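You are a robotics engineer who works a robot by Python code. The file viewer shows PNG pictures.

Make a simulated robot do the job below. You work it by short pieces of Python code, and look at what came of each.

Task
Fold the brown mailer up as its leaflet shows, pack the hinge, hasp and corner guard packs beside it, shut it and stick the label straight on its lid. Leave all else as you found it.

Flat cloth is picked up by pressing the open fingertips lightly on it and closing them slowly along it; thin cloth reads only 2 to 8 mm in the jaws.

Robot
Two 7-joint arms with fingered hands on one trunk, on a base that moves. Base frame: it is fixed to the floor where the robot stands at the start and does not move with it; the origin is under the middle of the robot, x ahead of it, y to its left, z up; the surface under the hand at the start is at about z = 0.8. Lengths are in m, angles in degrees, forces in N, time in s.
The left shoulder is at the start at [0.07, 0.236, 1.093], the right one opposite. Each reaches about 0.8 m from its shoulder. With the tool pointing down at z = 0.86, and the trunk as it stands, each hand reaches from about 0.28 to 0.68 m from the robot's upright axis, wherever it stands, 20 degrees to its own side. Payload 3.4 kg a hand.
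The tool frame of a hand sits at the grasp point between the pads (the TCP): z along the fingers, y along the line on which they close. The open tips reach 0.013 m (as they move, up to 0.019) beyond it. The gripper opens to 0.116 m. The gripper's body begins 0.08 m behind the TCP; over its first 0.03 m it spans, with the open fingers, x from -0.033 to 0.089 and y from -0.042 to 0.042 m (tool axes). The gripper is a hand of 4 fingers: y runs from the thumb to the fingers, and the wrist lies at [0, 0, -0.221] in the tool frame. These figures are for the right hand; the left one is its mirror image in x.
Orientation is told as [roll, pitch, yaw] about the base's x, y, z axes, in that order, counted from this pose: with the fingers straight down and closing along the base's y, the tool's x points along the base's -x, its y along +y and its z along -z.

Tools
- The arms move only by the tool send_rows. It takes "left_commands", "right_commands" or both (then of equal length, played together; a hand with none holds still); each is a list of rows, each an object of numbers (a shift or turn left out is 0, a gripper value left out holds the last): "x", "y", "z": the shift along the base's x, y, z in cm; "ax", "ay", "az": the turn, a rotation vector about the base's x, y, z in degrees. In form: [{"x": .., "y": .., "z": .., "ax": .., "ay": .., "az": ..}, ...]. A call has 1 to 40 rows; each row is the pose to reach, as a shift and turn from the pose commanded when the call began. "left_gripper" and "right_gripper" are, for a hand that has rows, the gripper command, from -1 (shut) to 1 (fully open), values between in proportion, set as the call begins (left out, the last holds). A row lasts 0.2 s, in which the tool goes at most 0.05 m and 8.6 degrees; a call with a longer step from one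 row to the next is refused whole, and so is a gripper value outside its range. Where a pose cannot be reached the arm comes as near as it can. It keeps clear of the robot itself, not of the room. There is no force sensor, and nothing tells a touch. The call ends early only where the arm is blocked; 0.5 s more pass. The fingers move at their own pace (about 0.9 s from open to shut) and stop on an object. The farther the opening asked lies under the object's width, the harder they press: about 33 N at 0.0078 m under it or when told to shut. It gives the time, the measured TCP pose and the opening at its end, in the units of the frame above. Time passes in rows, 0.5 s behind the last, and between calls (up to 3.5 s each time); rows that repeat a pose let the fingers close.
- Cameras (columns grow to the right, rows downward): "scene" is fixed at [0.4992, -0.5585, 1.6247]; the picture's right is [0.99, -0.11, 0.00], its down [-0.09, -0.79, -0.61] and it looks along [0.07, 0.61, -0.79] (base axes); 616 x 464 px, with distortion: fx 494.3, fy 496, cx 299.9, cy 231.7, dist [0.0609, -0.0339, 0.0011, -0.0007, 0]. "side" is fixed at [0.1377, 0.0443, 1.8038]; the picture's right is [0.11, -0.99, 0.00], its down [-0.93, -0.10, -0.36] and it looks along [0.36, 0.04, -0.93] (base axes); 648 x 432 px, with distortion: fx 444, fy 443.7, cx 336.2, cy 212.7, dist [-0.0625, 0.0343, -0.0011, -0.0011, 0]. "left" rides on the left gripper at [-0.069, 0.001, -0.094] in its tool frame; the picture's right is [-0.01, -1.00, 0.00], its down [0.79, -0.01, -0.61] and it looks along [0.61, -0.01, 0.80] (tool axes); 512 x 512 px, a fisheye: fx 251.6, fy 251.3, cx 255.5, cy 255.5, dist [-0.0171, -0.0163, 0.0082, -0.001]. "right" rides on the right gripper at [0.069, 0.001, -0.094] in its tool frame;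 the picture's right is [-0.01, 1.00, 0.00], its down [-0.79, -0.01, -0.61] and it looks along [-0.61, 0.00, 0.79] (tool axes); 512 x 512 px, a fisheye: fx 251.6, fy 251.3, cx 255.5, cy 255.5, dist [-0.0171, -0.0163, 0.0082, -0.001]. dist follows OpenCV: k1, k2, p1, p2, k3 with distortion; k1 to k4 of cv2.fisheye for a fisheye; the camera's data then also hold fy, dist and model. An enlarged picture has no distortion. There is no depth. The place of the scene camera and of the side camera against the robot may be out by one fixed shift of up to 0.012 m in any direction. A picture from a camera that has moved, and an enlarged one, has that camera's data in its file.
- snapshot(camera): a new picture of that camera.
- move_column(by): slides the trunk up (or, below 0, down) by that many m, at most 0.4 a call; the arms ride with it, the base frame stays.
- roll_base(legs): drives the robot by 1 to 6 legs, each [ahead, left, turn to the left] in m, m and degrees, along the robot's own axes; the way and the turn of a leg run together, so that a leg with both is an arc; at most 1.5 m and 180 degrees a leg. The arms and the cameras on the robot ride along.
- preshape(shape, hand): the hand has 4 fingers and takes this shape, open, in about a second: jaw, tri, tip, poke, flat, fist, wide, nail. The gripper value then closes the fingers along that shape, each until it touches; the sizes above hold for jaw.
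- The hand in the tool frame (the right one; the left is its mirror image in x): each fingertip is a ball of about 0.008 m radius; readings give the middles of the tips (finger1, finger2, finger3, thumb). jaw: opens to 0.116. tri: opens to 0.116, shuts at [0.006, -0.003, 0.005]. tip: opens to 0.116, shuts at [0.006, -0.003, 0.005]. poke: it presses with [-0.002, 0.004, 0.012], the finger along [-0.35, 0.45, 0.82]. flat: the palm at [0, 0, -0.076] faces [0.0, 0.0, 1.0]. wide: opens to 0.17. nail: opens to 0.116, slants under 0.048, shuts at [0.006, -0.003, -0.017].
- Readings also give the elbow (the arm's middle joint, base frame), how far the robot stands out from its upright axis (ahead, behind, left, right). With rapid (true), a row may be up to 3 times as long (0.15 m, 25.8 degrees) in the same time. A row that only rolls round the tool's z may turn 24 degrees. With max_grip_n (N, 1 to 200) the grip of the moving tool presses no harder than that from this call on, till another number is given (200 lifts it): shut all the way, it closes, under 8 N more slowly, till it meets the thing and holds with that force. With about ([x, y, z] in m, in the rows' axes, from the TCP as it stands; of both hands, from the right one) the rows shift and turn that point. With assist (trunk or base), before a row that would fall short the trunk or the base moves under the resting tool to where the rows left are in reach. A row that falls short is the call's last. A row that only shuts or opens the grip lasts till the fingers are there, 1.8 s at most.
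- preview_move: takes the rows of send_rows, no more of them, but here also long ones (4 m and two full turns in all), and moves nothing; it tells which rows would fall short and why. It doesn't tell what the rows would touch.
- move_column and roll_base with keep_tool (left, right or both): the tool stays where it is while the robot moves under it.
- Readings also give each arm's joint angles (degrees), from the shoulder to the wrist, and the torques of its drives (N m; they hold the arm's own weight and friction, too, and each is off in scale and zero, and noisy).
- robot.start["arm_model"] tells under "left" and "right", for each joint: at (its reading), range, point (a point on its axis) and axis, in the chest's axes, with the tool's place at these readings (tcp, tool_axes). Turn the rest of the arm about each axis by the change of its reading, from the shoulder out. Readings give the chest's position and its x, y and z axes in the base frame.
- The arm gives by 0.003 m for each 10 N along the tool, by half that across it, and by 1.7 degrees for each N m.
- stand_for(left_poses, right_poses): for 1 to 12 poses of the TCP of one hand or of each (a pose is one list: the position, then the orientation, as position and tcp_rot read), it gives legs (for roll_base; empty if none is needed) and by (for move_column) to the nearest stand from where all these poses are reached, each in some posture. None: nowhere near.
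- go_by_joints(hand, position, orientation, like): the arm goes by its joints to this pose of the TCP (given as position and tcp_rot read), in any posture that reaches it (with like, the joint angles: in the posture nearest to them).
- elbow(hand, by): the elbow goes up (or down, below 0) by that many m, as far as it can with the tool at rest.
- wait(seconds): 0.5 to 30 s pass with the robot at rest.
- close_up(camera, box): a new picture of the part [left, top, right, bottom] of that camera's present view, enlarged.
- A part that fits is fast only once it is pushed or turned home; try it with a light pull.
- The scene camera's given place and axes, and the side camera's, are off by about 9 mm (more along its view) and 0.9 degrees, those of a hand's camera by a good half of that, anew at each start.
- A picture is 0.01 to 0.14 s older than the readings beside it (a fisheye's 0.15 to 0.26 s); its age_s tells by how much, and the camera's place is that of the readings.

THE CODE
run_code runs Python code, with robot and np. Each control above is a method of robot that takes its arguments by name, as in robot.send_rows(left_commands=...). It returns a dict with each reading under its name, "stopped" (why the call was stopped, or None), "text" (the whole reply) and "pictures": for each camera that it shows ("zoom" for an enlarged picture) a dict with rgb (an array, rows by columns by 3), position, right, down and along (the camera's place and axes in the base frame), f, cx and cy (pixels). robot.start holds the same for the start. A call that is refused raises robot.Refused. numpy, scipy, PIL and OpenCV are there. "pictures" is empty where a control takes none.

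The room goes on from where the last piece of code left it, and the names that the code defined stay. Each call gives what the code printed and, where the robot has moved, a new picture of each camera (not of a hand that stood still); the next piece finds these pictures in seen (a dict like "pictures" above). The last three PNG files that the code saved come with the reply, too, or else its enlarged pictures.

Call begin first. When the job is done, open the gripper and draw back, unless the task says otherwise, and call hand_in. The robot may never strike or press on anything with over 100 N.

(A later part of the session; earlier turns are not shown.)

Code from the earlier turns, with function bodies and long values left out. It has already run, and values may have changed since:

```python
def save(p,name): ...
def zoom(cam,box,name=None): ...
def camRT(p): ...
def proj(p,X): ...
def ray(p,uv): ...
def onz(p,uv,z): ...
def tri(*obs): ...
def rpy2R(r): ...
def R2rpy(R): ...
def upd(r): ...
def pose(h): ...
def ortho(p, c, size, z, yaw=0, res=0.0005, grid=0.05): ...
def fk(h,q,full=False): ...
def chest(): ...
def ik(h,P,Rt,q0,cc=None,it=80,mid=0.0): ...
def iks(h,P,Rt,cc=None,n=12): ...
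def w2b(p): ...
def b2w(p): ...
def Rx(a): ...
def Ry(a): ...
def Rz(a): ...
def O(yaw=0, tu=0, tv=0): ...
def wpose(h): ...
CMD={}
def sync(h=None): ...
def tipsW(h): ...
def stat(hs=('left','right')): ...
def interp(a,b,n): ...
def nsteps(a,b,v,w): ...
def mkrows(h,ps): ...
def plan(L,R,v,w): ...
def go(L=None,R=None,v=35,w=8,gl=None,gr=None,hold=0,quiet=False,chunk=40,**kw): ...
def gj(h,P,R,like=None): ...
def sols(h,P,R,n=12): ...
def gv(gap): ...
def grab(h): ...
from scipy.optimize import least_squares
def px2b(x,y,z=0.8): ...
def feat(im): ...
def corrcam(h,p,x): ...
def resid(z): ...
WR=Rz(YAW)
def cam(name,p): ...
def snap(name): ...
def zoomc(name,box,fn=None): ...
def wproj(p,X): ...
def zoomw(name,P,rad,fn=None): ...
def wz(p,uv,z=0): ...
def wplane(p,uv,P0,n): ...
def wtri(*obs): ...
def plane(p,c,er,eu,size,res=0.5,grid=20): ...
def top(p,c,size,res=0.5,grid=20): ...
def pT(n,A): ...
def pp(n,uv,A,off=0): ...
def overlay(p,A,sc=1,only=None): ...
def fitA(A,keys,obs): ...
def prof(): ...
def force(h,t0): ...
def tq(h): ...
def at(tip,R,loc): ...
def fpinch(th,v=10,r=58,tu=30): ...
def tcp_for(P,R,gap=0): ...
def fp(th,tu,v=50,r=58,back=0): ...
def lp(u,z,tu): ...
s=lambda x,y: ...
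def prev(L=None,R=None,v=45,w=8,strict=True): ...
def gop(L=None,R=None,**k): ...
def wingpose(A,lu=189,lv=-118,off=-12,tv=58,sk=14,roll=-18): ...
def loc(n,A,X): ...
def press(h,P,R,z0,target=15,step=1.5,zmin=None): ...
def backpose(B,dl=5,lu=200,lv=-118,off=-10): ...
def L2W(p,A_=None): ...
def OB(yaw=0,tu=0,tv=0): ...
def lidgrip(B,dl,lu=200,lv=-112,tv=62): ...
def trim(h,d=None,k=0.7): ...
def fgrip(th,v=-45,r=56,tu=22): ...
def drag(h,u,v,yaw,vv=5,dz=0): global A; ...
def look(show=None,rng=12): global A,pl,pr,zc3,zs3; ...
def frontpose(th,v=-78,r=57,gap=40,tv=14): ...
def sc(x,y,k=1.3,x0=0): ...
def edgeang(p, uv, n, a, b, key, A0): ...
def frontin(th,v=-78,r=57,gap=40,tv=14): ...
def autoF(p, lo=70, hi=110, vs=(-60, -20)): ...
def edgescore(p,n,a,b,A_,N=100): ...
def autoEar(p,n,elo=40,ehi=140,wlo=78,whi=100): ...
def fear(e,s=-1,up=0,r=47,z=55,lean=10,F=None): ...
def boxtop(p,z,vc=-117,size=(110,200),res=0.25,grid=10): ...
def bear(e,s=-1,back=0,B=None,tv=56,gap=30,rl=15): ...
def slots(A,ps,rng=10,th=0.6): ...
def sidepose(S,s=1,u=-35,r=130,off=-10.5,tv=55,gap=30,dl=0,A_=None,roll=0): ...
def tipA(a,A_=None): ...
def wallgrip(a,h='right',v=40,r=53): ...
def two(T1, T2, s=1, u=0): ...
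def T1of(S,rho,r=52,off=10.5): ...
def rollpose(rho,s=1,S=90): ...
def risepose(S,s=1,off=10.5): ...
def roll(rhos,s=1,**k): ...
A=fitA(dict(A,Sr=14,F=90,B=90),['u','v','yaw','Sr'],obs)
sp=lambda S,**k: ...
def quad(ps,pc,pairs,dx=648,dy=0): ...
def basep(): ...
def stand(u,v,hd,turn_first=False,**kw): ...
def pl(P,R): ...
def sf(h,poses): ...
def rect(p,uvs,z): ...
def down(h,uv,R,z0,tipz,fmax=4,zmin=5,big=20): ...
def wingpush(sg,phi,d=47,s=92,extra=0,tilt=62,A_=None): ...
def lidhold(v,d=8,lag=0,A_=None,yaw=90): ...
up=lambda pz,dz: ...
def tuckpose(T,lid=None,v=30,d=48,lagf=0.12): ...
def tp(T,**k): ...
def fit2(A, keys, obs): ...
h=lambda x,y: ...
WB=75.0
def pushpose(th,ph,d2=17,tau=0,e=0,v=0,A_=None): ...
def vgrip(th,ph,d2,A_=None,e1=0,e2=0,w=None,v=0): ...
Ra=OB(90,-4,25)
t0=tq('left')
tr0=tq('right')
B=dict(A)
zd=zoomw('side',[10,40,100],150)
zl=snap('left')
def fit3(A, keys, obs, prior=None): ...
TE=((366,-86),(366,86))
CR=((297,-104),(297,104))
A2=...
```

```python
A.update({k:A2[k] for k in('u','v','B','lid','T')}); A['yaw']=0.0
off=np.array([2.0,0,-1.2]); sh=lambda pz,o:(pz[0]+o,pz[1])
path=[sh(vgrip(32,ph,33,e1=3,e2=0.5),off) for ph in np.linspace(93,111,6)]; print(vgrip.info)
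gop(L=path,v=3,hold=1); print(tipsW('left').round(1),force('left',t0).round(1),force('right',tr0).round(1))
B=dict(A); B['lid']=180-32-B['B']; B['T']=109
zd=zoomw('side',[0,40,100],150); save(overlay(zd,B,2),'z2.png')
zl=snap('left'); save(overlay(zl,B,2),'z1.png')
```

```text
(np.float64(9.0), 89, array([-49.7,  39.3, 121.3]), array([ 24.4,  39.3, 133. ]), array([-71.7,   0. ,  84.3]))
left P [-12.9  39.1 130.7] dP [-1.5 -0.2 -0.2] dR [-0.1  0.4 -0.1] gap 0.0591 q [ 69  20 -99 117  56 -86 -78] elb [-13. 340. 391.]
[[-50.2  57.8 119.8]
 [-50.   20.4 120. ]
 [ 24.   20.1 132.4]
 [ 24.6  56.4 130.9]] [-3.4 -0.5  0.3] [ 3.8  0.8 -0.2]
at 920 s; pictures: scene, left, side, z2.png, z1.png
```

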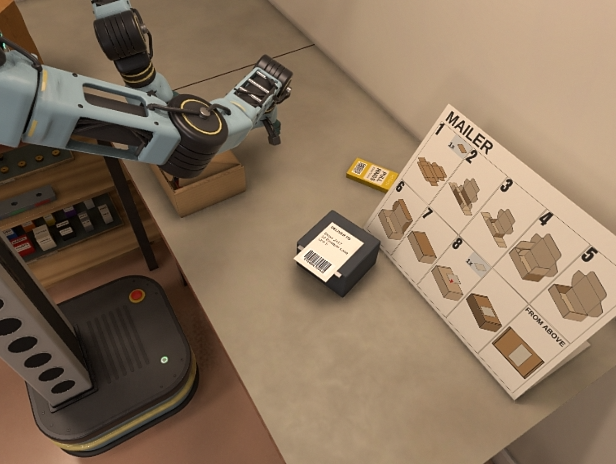

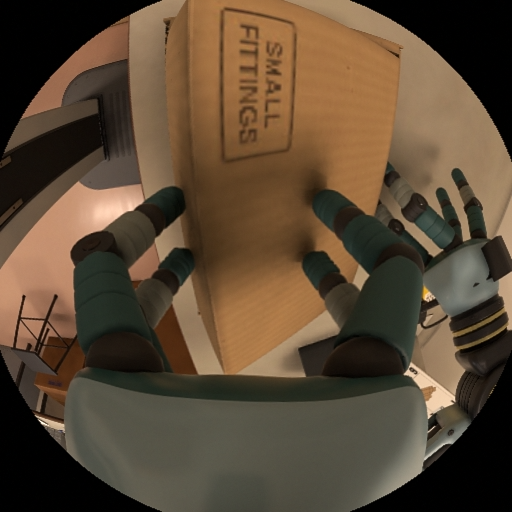

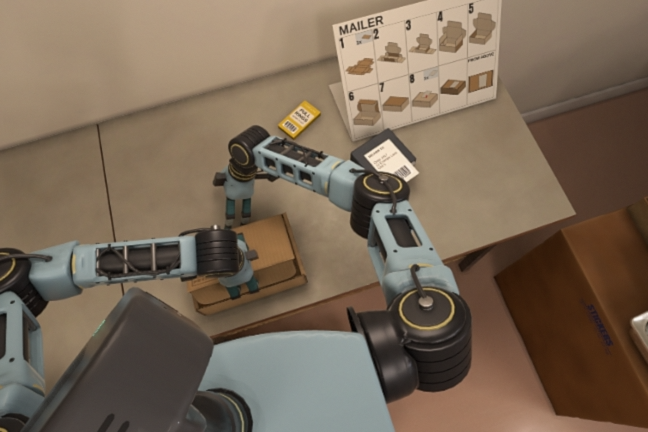

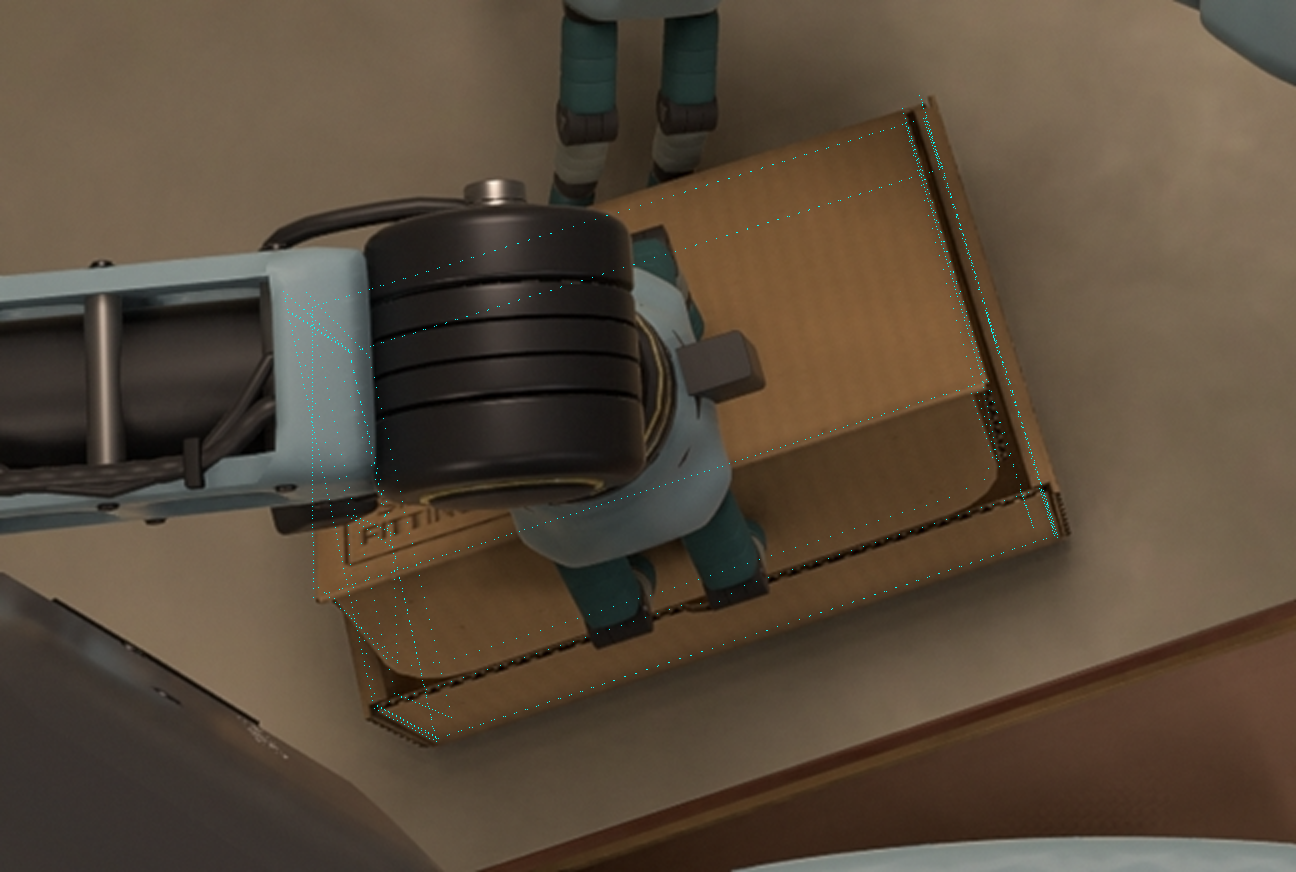

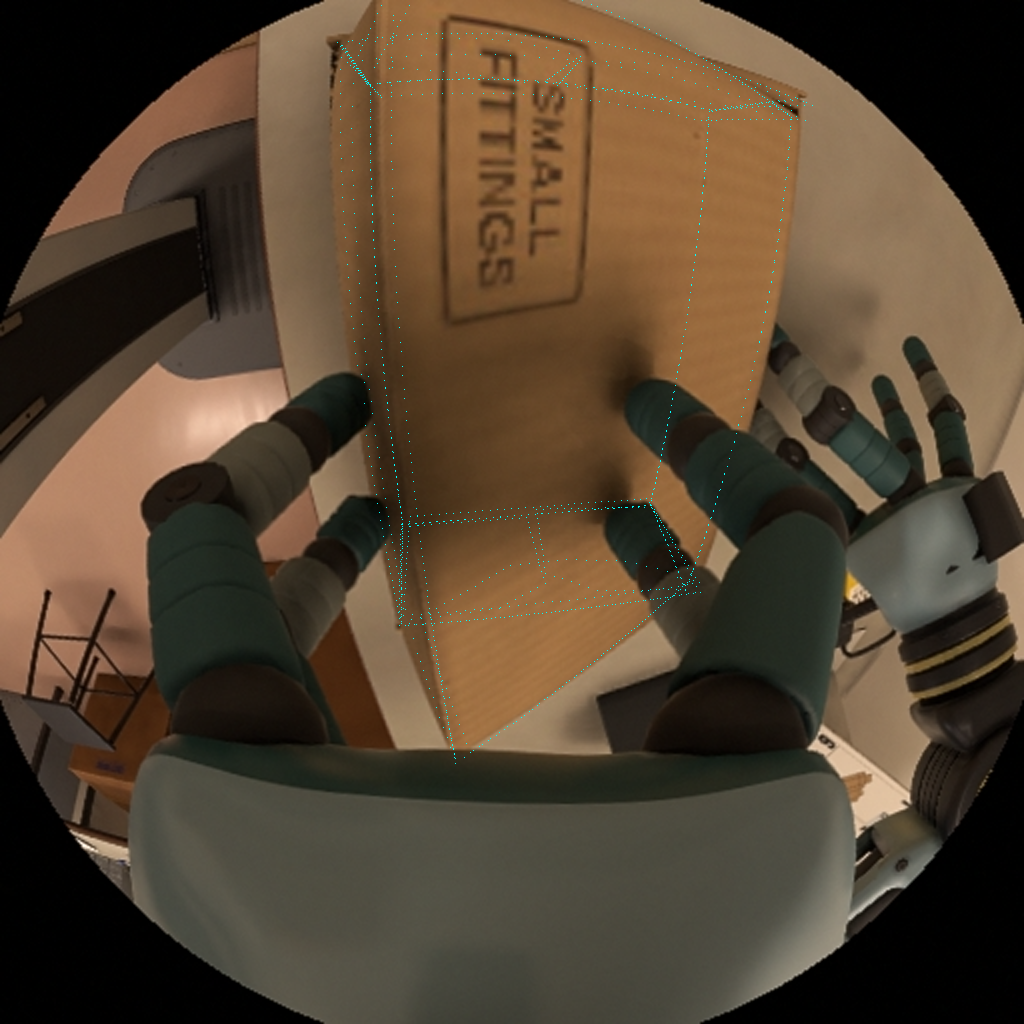

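```python
A2=fit3(B,['u','v','yaw','B','lid','T'],[(zd,h(984,385),'lid',(297,-109),None,-2),(zd,h(319,601),'lid',(297,109),None,-2),(zd,h(1046,487),'F',(-151,-116),None,-1.3),(zd,h(374,708),'F',(-151,116),None,-1.3),
 (zd,h(900,529),'T',*TE,-2.7),(zd,h(470,672),'T',*TE,-2.7),(zd,h(800,143),'lid',(150,-100),(150,100),-2.7),
 (zl,h(333,150),'T',*TE,-2.7),(zl,h(345,320),'T',*TE,-2.7),(zl,h(373,100),'lid',*CR,-2.7),(zl,h(388,400),'lid',*CR,-2.7),(zl,h(783,300),'lid',(150,-100),(150,100),-2.7),(zl,h(333,60),'F',(-151,-116),(-151,116),-1.3)])
print(loc('T',A2,tipsW('left')),loc('lid',A2,tipsW('left')))
P,R=CMD['left']
go(L=[(P+np.array([1.6,0,-0.6]),R),(P+np.array([3.2,0,-1.2]),R)],v=2,hold=1); print(tipsW('left').round(1))
B=dict(A2); B['T']=A2['T']+5
zd=zoomw('side',[-30,40,100],140); save(overlay(zd,B,2),'z2.png')
zl=zoomc('left',[110,0,310,200]); save(overlay(zl,B,2),'z1.png')
```

```text
{'u': 24.0, 'v': 39.3, 'yaw': 0.4, 'B': 94.5, 'lid': 56.4, 'T': 105.8} theta 29.1 res [ 0.5  0.2  0.1  1.1 -1.8  0.4  1.8  0.3 -0.5 -0.6 -0.   0.4  0.6  1.6  2.1 -2.4  0.3]
 tuck tip (outer) local [-76.8   0.   78.7]
[[325.5  19.   -9.5]
 [325.3 -18.4  -9.6]
 [296.2 -19.2  59.5]
 [297.4  17.1  60.7]] [[298.4  19.   30. ]
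 [298.6 -18.4  29.8]
 [240.  -19.2 -17. ]
 [238.5  17.1 -16.1]]
left P [-10.   37.9 131.1] dP [-1.7 -1.4  1.4] dR [-0.1  0.4 -0.2] gap 0.058 q [ 69  20 -99 117  56 -86 -79] elb [-13. 340. 391.]
[[-45.4  56.6 120.9]
 [-46.2  18.8 121.8]
 [ 26.9  18.9 132.8]
 [ 27.6  55.2 131.3]]
at 921 s; pictures: scene, side, z2.png, z1.png
```

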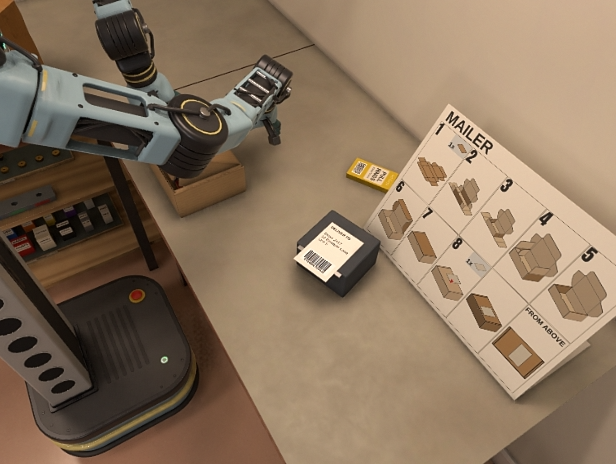

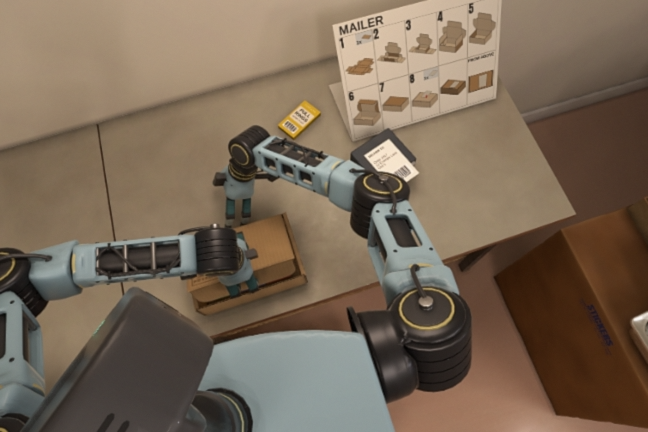

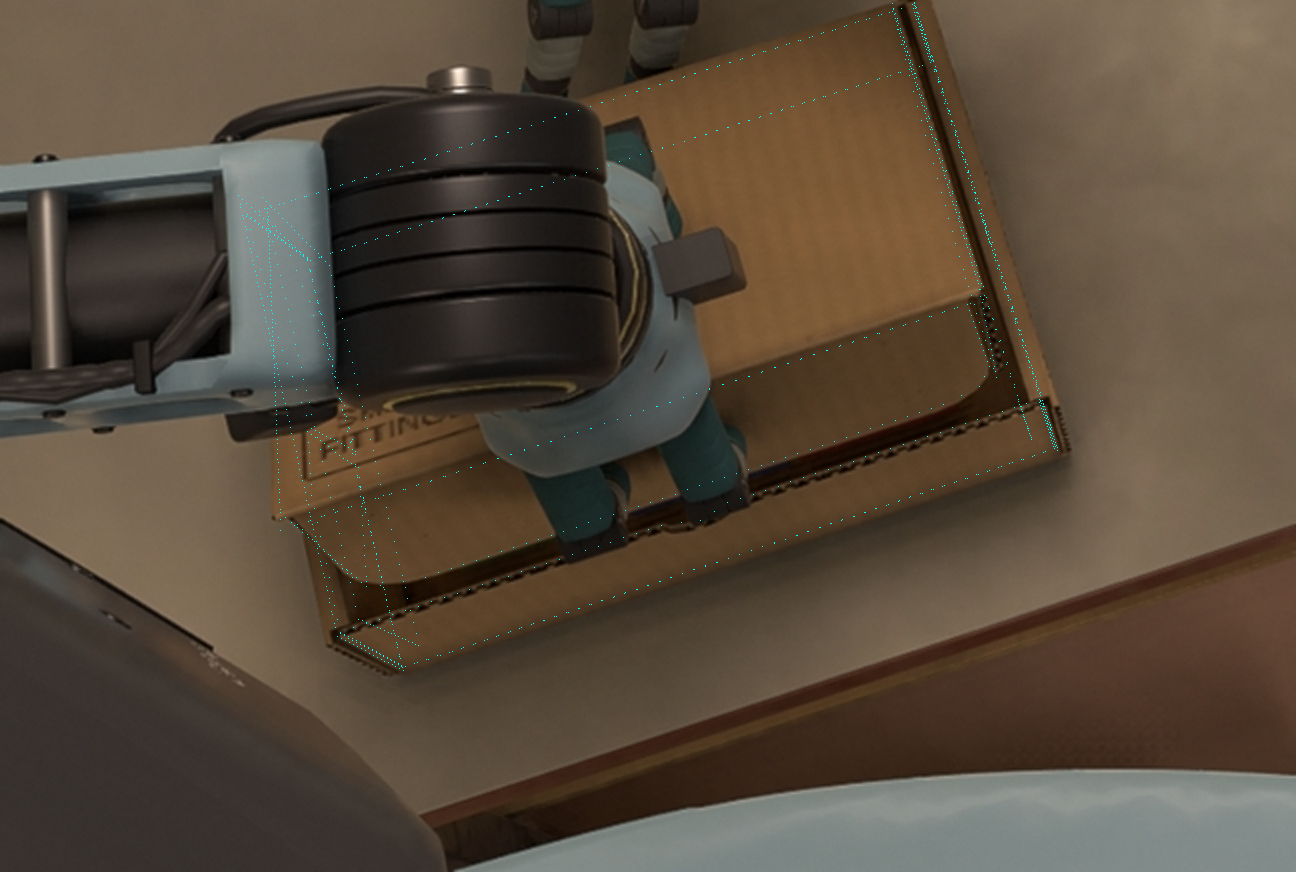

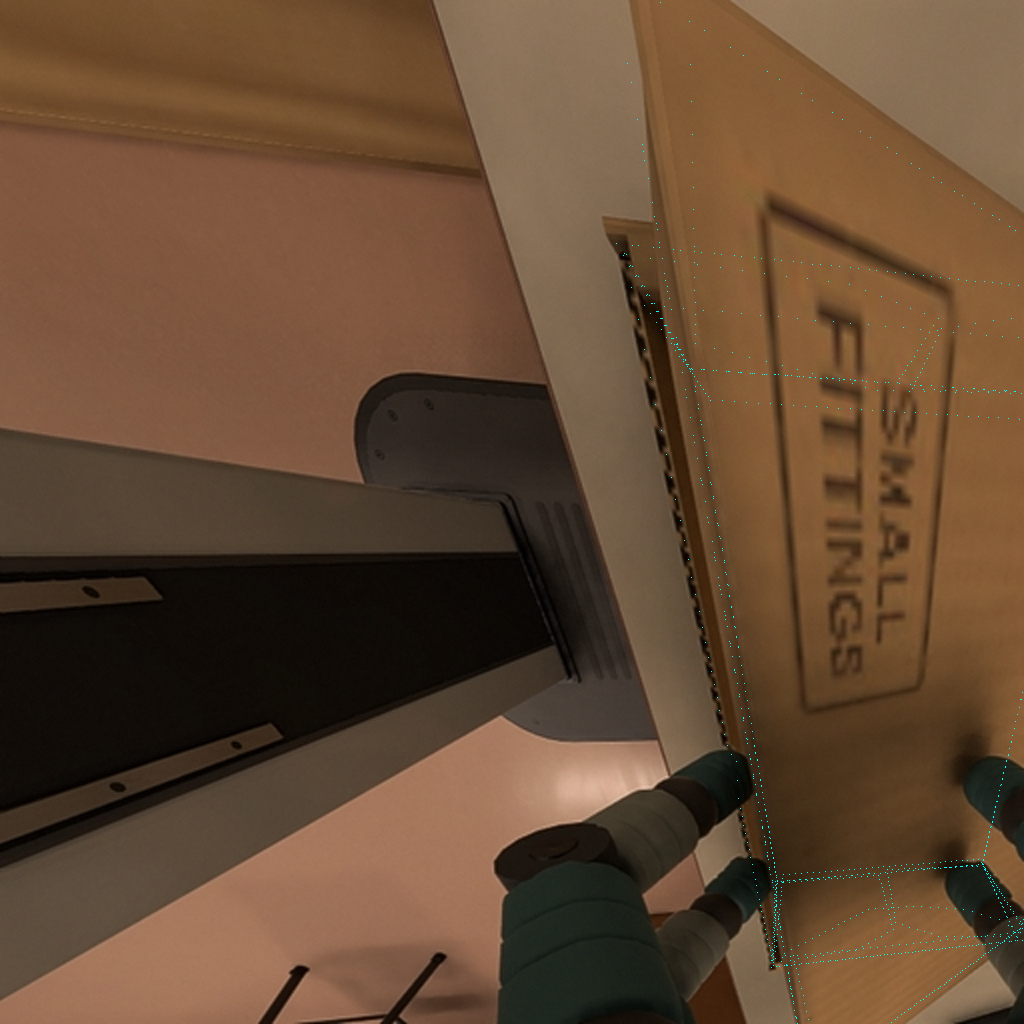

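```python
A.update({k:A2[k] for k in('u','v','yaw','B','lid')}); A['T']=112
Hg=pp('lid',(150,0),A); P0,R0_=CMD['left']
def swing(dl,o=(0,0,0)):
    Q=Ry(-dl); return (Hg+Q@(P0-Hg)+np.array(o,float),Q@R0_)
gop(L=[swing(d,(-0.12*d,0,0)) for d in np.linspace(1.5,9.5,7)],v=3,hold=1); print(tipsW('left').round(1),force('left',t0).round(1),force('right',tr0).round(1))
B=dict(A); B['lid']=A['lid']+8; B['T']=109
zd=zoomw('side',[-20,40,90],140); save(overlay(zd,B,2),'z2.png')
zl=zoomc('left',[110,0,310,200]); save(overlay(zl,B,2),'z1.png')
```

```text
left P [-17.8  38.3 112.4] dP [-0.6 -1.   0.3] dR [ 0.   0.5 -0.3] gap 0.0579 q [  67   18 -106  120   42  -88  -70] elb [-20. 329. 379.]
[[-51.1  57.1  96.6]
 [-52.1  19.3  97.3]
 [ 18.3  19.2 120.1]
 [ 19.2  55.5 118.7]] [-0.7 -1.3 -0.4] [ 5.4  1.6 -0.4]
at 923 s; pictures: scene, left, side, z2.png, z1.png
```

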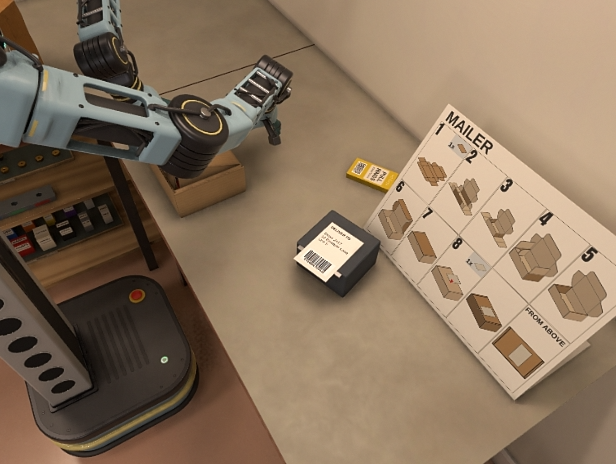

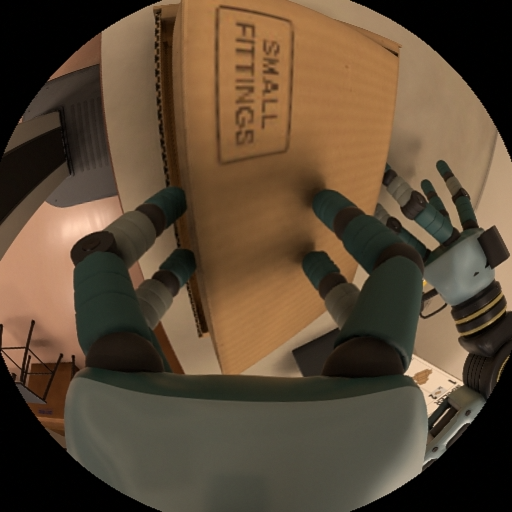

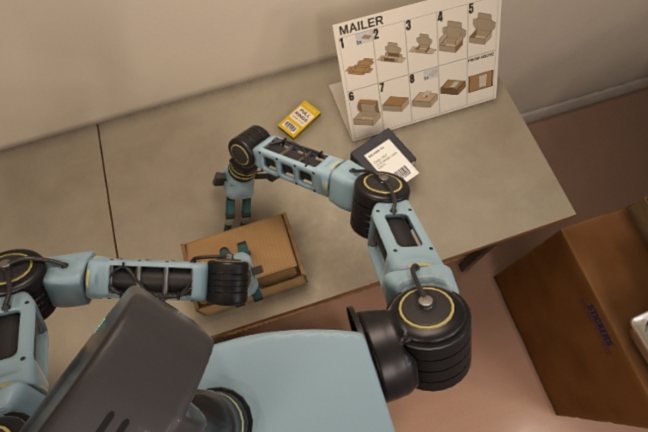

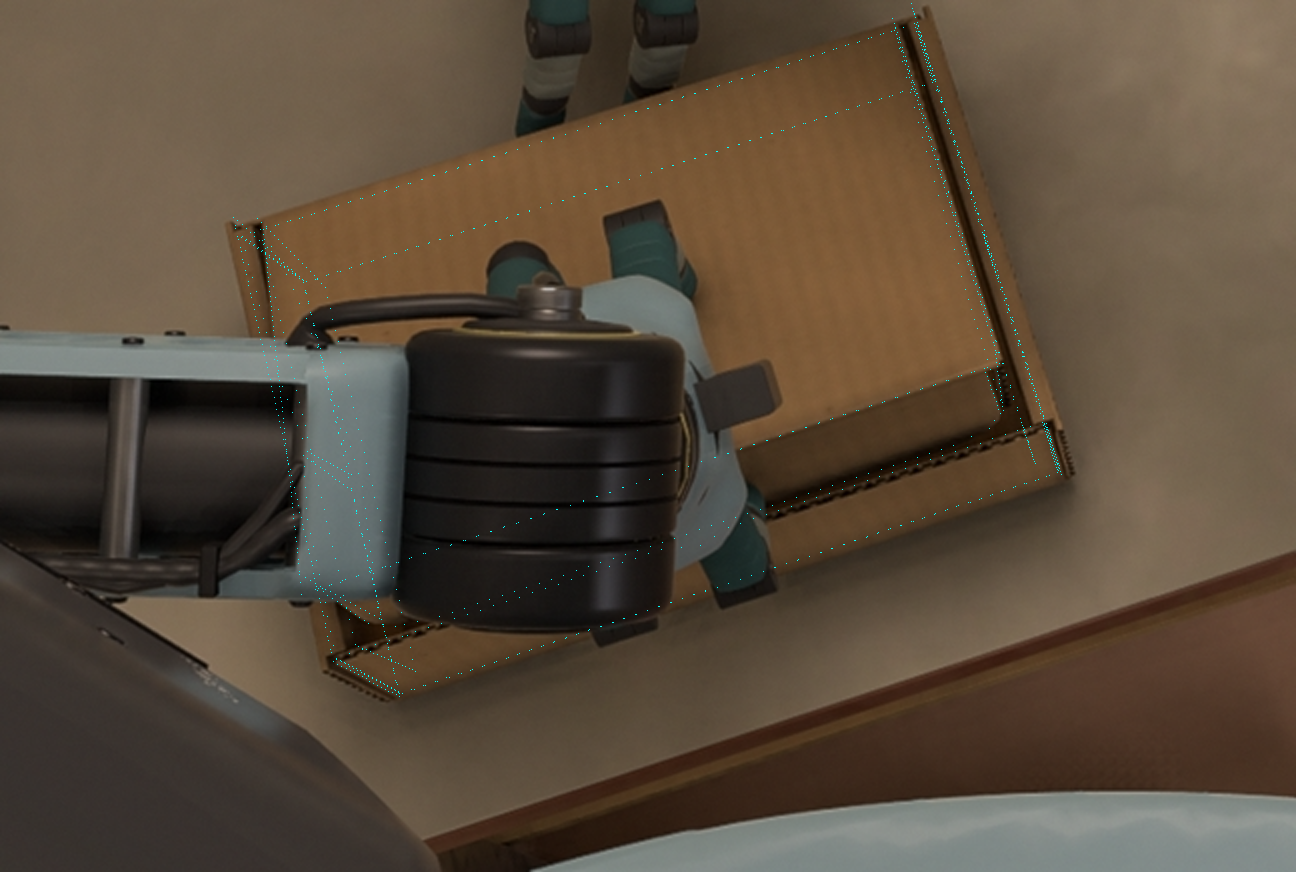

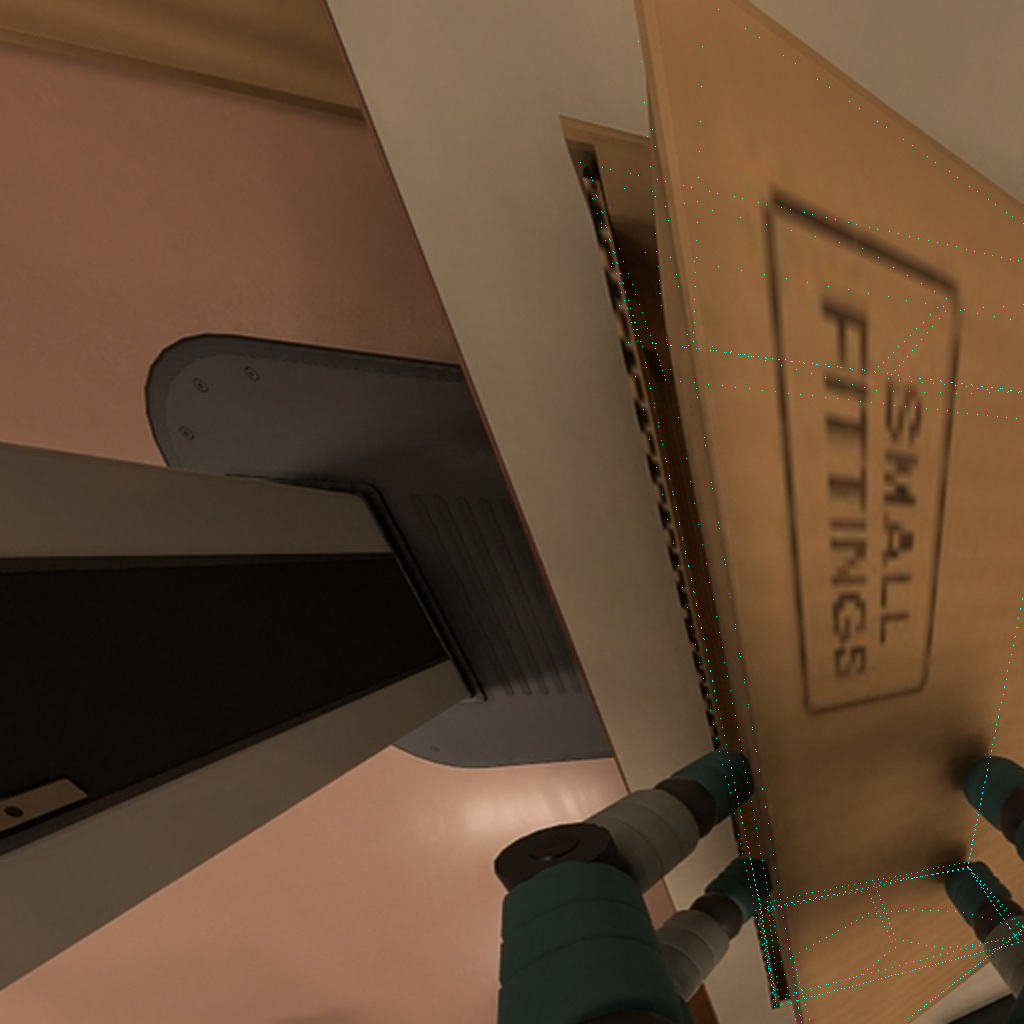

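```python
def lidpush(th,s,tau,e=0,A_=None,v=0):
    B=dict(A_ or A); B['lid']=90-th-(B['B']-90)
    return at(pp('lid',(150+s,v),B,-11.3-e),Rz(B['yaw'])@O(90,tau),[0,-WB/2,5])
A2=fit3(B,['B','lid'],[(zd,h(999,365),'lid',(297,-109),None,-2),(zd,h(600,110),'lid',(150,-100),(150,100),-2.7),(zl,h(668,200),'lid',*CR,-2.7),(zl,h(720,550),'lid',*CR,-2.7)])
print(loc('lid',A2,tipsW('left')))
gop(L=[lidpush(20,90,18),lidpush(19.5,96,16),lidpush(18.5,104,12)],v=3,hold=1); print(force('right',tr0).round(1))
go(R=(CMD['right'][0]+np.array([12,0,0]),Ra),v=5,quiet=True)
t0=tq('left')
gop(L=[lidpush(th,105,12-(18.5-th)*1.3) for th in np.linspace(17,10,5)],v=3,hold=1); print(tipsW('left').round(1),force('left',t0).round(1))
B=dict(A); B['lid']=180-10-B['B']; B['T']=100
zd=zoomw('side',[0,40,80],150); save(overlay(zd,B,2),'z2.png')
zl=zoomc('left',[130,0,400,270]); save(overlay(zl,B,2),'z1.png')
```

```text
{'B': 92.9, 'lid': 68.8} theta 18.3 res [ 0.3  0.1 -0.2 -0.2  0.6]
 tuck tip (outer) local [-69.2   0.   51. ]
[[296.9  18.3  24.7]
 [298.3 -19.5  24.4]
 [238.6 -20.  -19.3]
 [237.1  16.2 -18.4]]
left P [-39.5  39.9 113.3] dP [-0.9  1.  -1.3] dR [-0.2 -0.1  0. ] gap 0.0601 q [  66   19 -104  121   48  -88  -71] elb [-20. 332. 377.]
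[-0.2 -0.   0.4]
left P [-44.8  38.7 106.6] dP [ 0.  -0.1 -0.9] dR [-0.2 -0.3 -0.2] gap 0.0588 q [  65   20 -100  116   59  -85  -79] elb [-26. 341. 371.]
[[-81.4  57.1 101.1]
 [-82.1  19.5 101. ]
 [ -7.9  20.  103.9]
 [ -6.9  57.6 101.8]] [-0.8  2.   2.9]
at 929 s; pictures: scene, right, left, side, z2.png, z1.png
```

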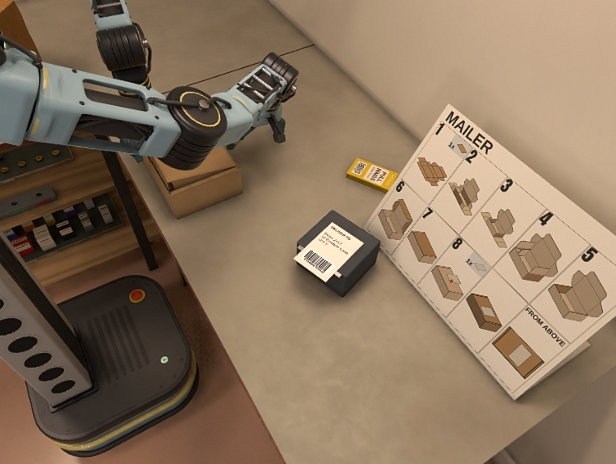

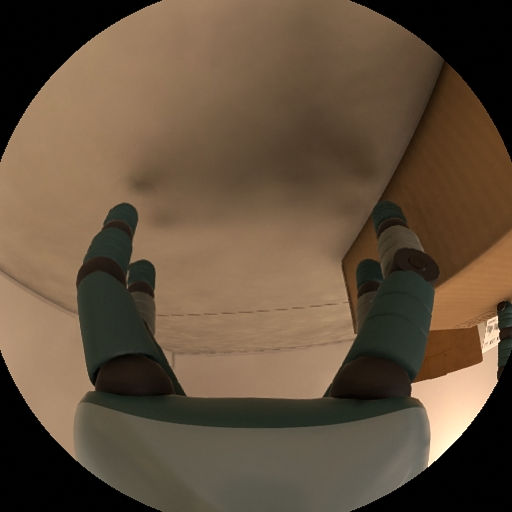

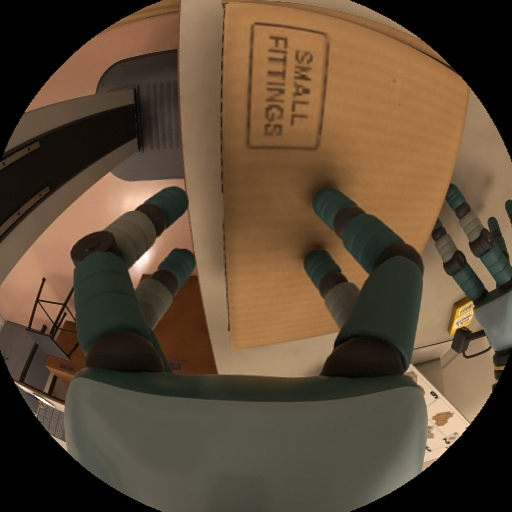

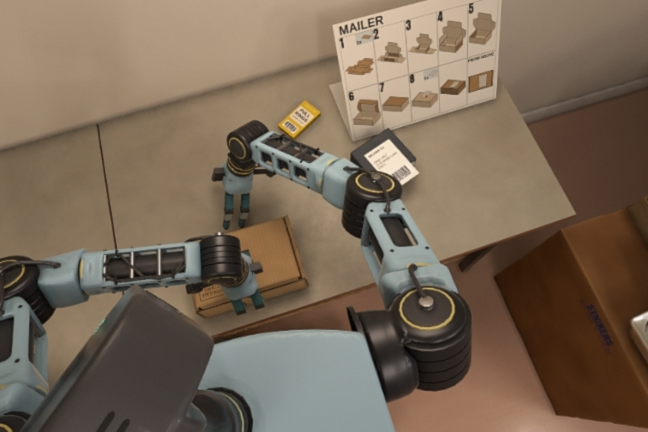

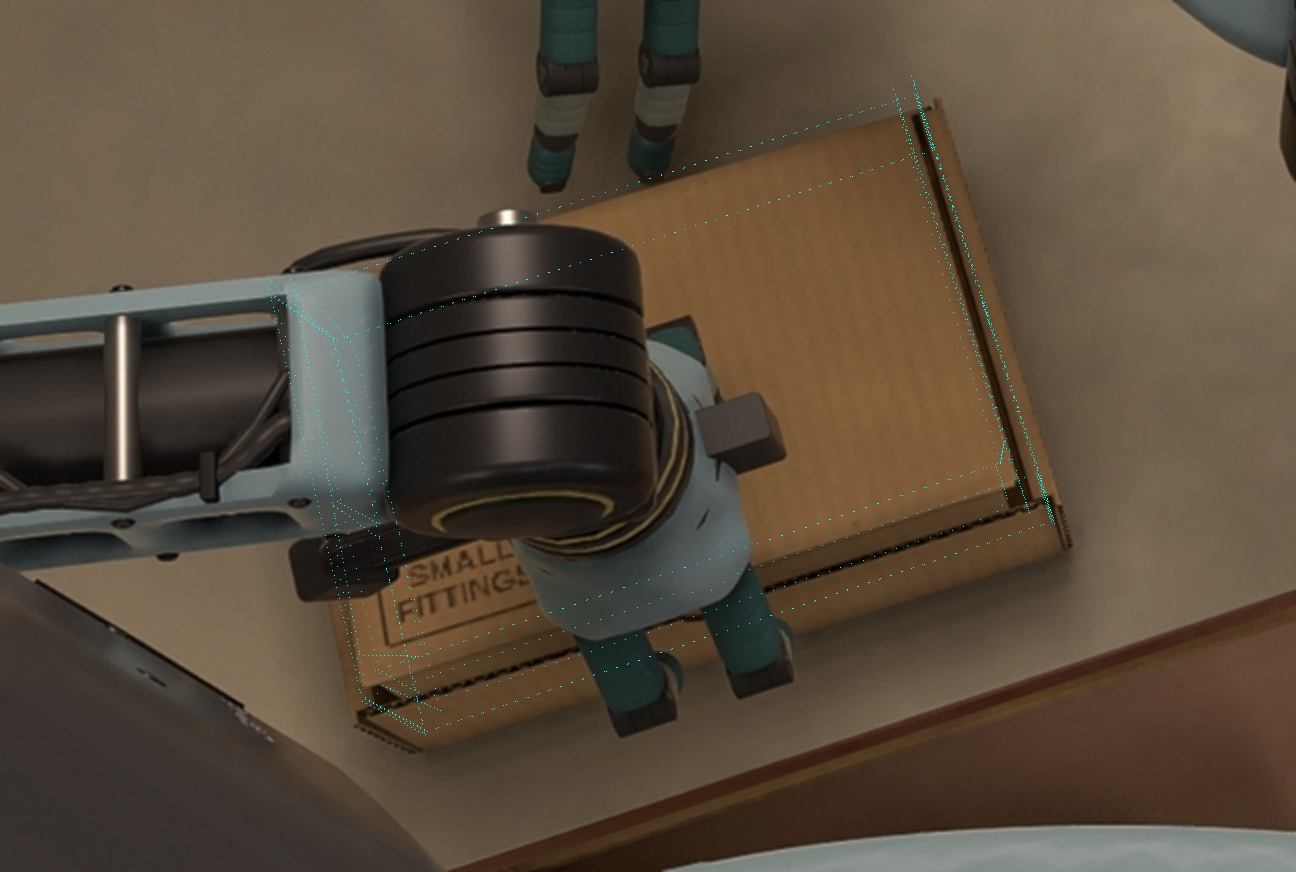

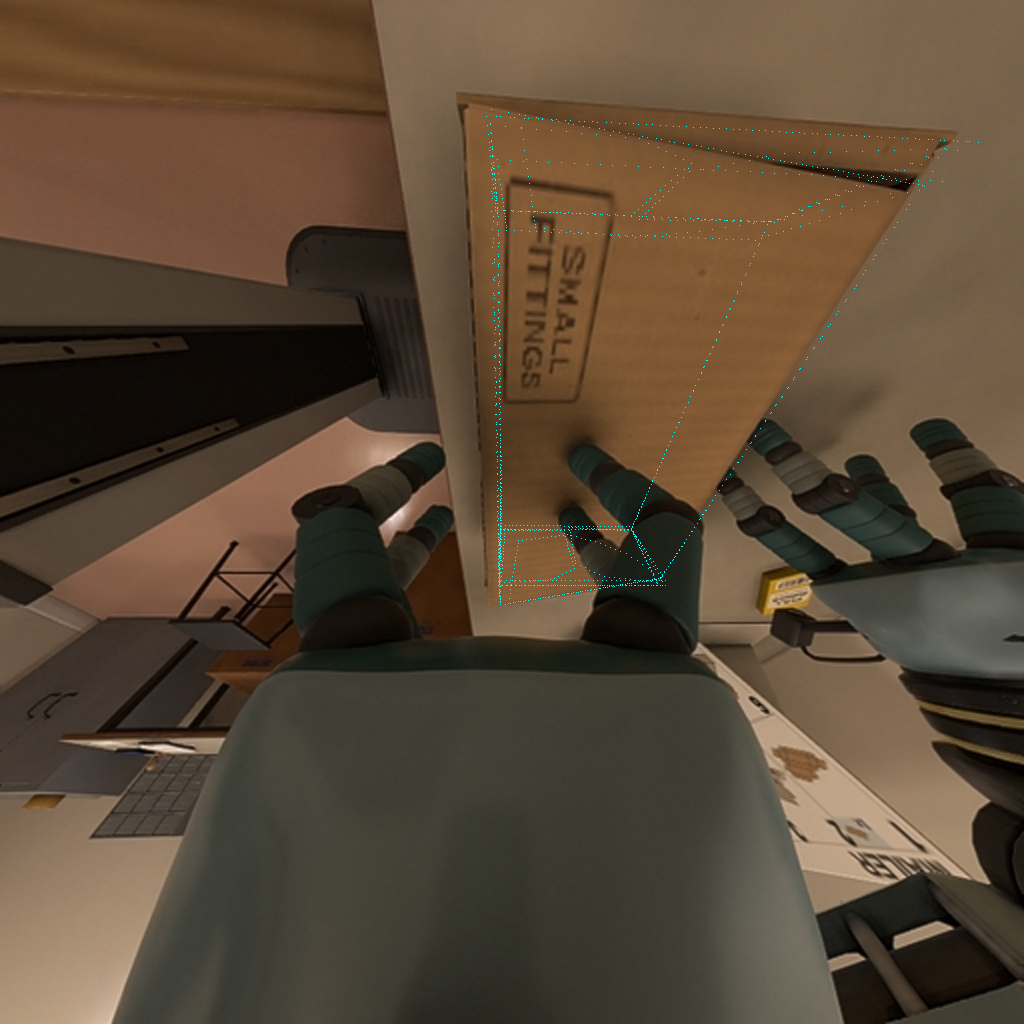

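```python
gop(R=[([190,38,115],Ra),([185,-100,150],OB(90,0,25)),([120,-200,190],O(20,0,25)),([20,-230,190],O(-50,0,50)),([5,-200,125],O(-90,0,72))],v=30,hold=1,quiet=True)
P,R=CMD['left']; tip=P+R@np.array([0,-WB/2,5]); print(tip)
t0=tq('left')
for z,tau in ((99,-2),(94,-5),(90,-8),(87.5,-9),(85.5,-10)):
    go(L=at([tip[0]-1,tip[1],z],O(90,tau),[0,-WB/2,5]),v=3,hold=1,quiet=True); f=force('left',t0); print(z,tipsW('left')[2:,2].round(1),f.round(1))
    if f[2]>14: break
zr=zoomc('right',[170,90,350,270],'z1.png')
zd=zoomw('side',[10,40,80],150,'z2.png')
```

```text
[ -7.2478  39.0818 103.1333]
99 [102.1 101.6] [0.7 0.9 0.4]
94 [96.2 94.5] [0.2 1.3 1. ]
90 [93.5 93.3] [-0.   1.   0.4]
87.5 [90.1 88.2] [-0.5  1.  -0.6]
85.5 [87.4 85.5] [-1.4  1.5 -1. ]
at 941 s; pictures: scene, right, left, side, z1.png, z2.png
```

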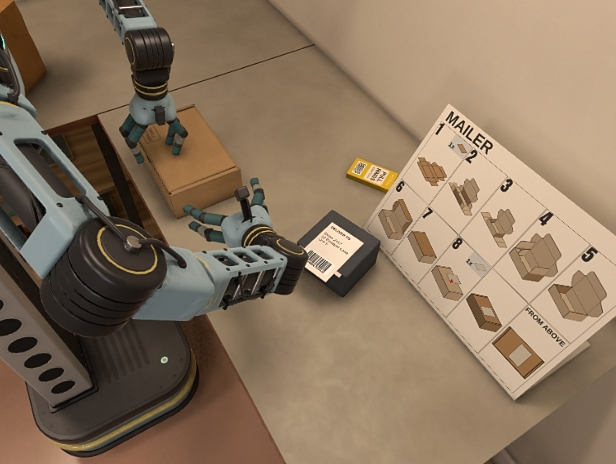

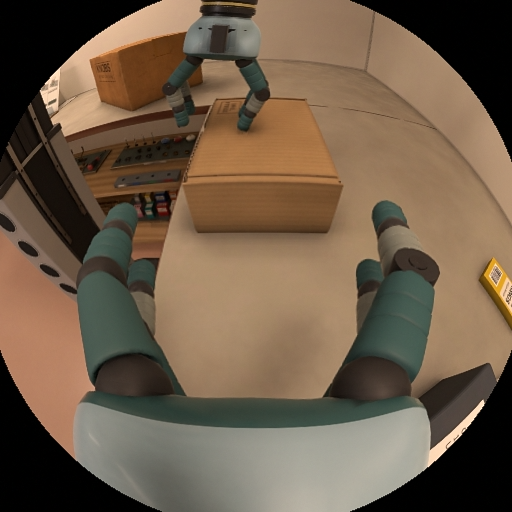

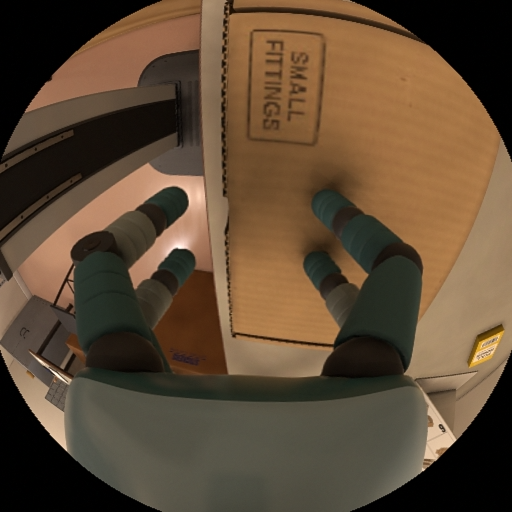

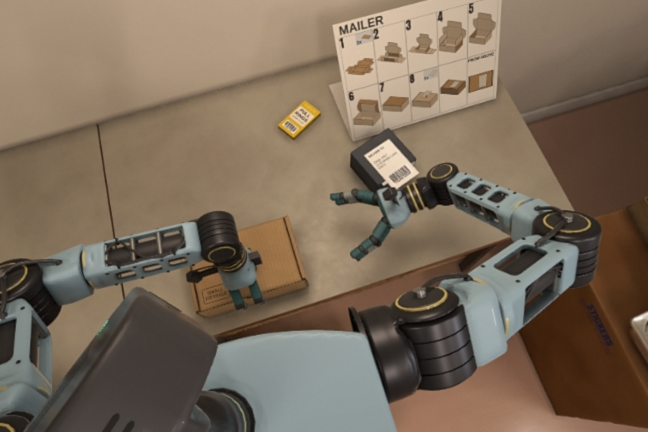

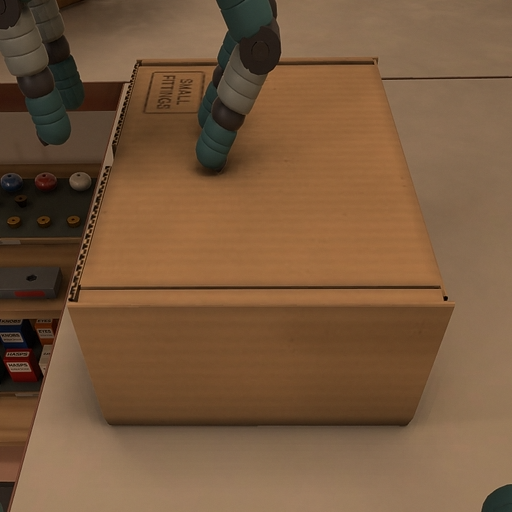

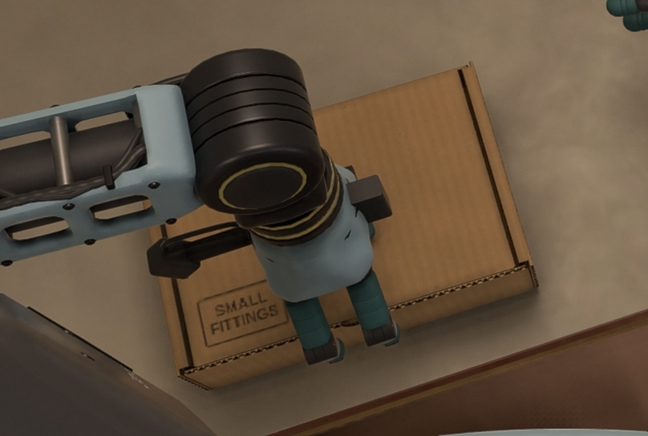

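```python
P,R=CMD['left']
go(L=(P+np.array([0,0,15]),R),v=4,hold=1)
z0=zoomc('right',[170,90,350,270],'z1.png')
go(L=(P+np.array([0,0,70]),R),v=20,quiet=True)
upd(robot.wait(seconds=15))
zr=zoomc('right',[170,90,350,270],'z2.png')
zs=zoomw('scene',[10,40,60],150,'z3.png')
```

```text
left P [-44.5  39.1 111.8] dP [-0.2  0.  -0.1] dR [0.  0.2 0. ] gap 0.0588 q [ 64  21 -95 109  73 -84 -90] elb [-26. 341. 371.]
at 959 s; pictures: scene, left, side, z1.png, z2.png, z3.png
```

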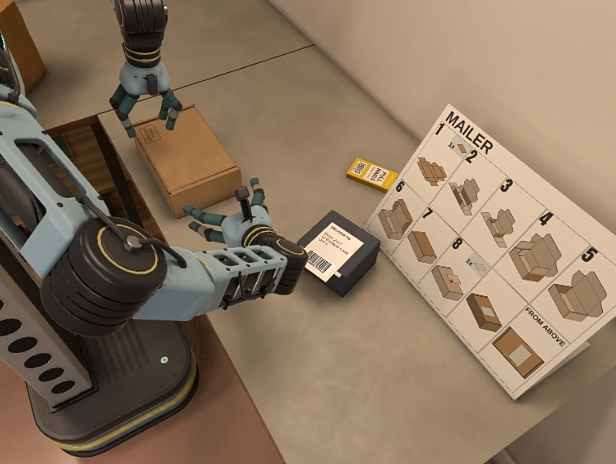

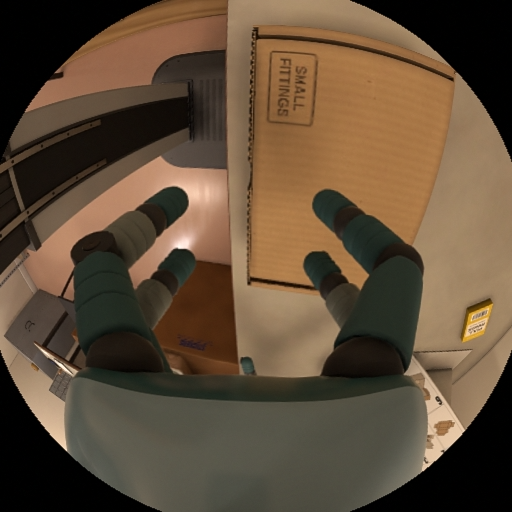

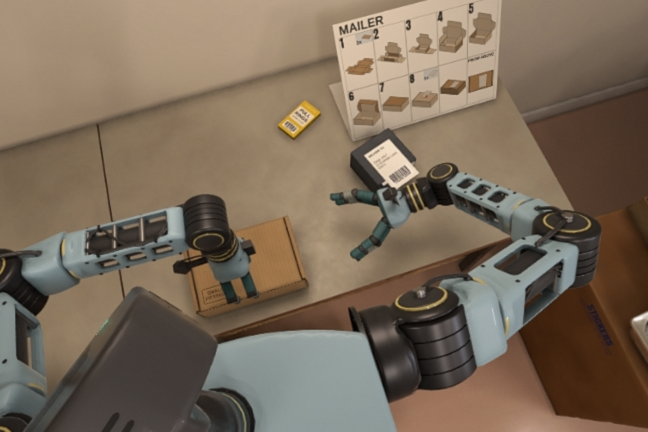

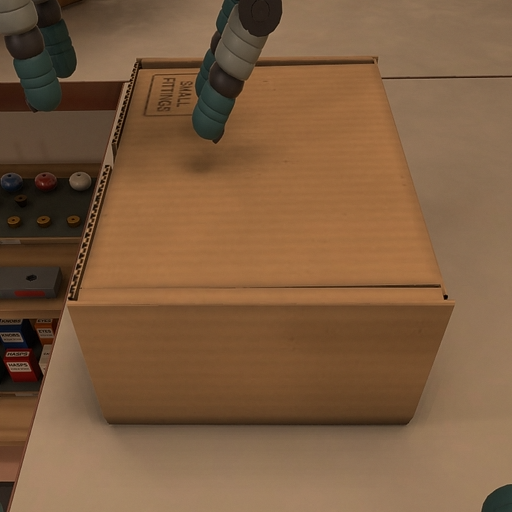

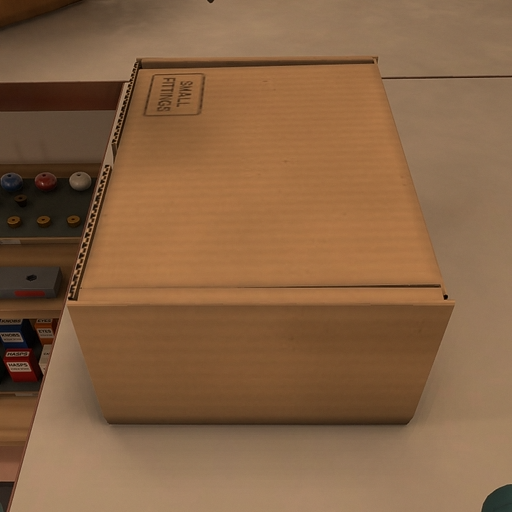

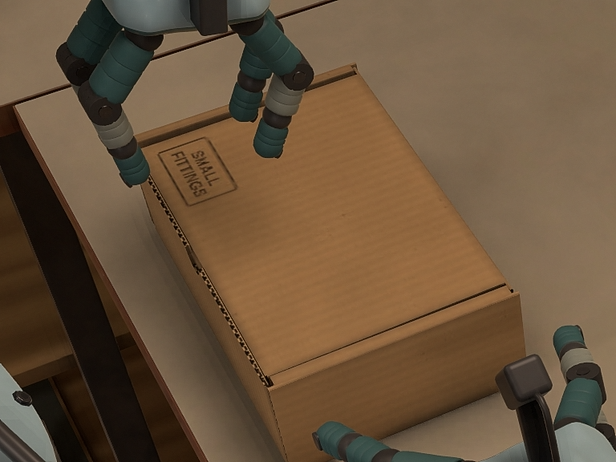

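```python
gop(L=[([-10,150,190],O(100,0,-10)),([20,300,200],O(170,0,-25))],R=[([0,-215,190],O(-60,0,50)),([20,-330,210],O(-20,0,10))],v=30,quiet=True)
gop(R=[([150,-560,170],O(0,10,0))],v=35,hold=1)
pr=snap('right')
up_=np.array([413-267,0,258+2.7]); up_/=np.linalg.norm(up_)
Lc=np.array([267,-660,-2.7])+up_*75
zr=zoomw('right',Lc,110)
save(plane(zr,Lc,[0,-1,0],up_,(200,150),0.17,0),'z1.png')
zs=zoomw('scene',Lc,110); save(plane(zs,Lc,[0,-1,0],up_,(200,150),0.17,0),'z2.png')
```

```text
right P [ 148.4 -563.   169.7] dP [-1.6 -3.  -0.3] dR [-0.2 -0.2  0.1] gap 0.1158 q [  52   68  -52   54   81  -74 -109] elb [-170. -442.  428.]
at 965 s; pictures: scene, right, left, side, z1.png, z2.png
```

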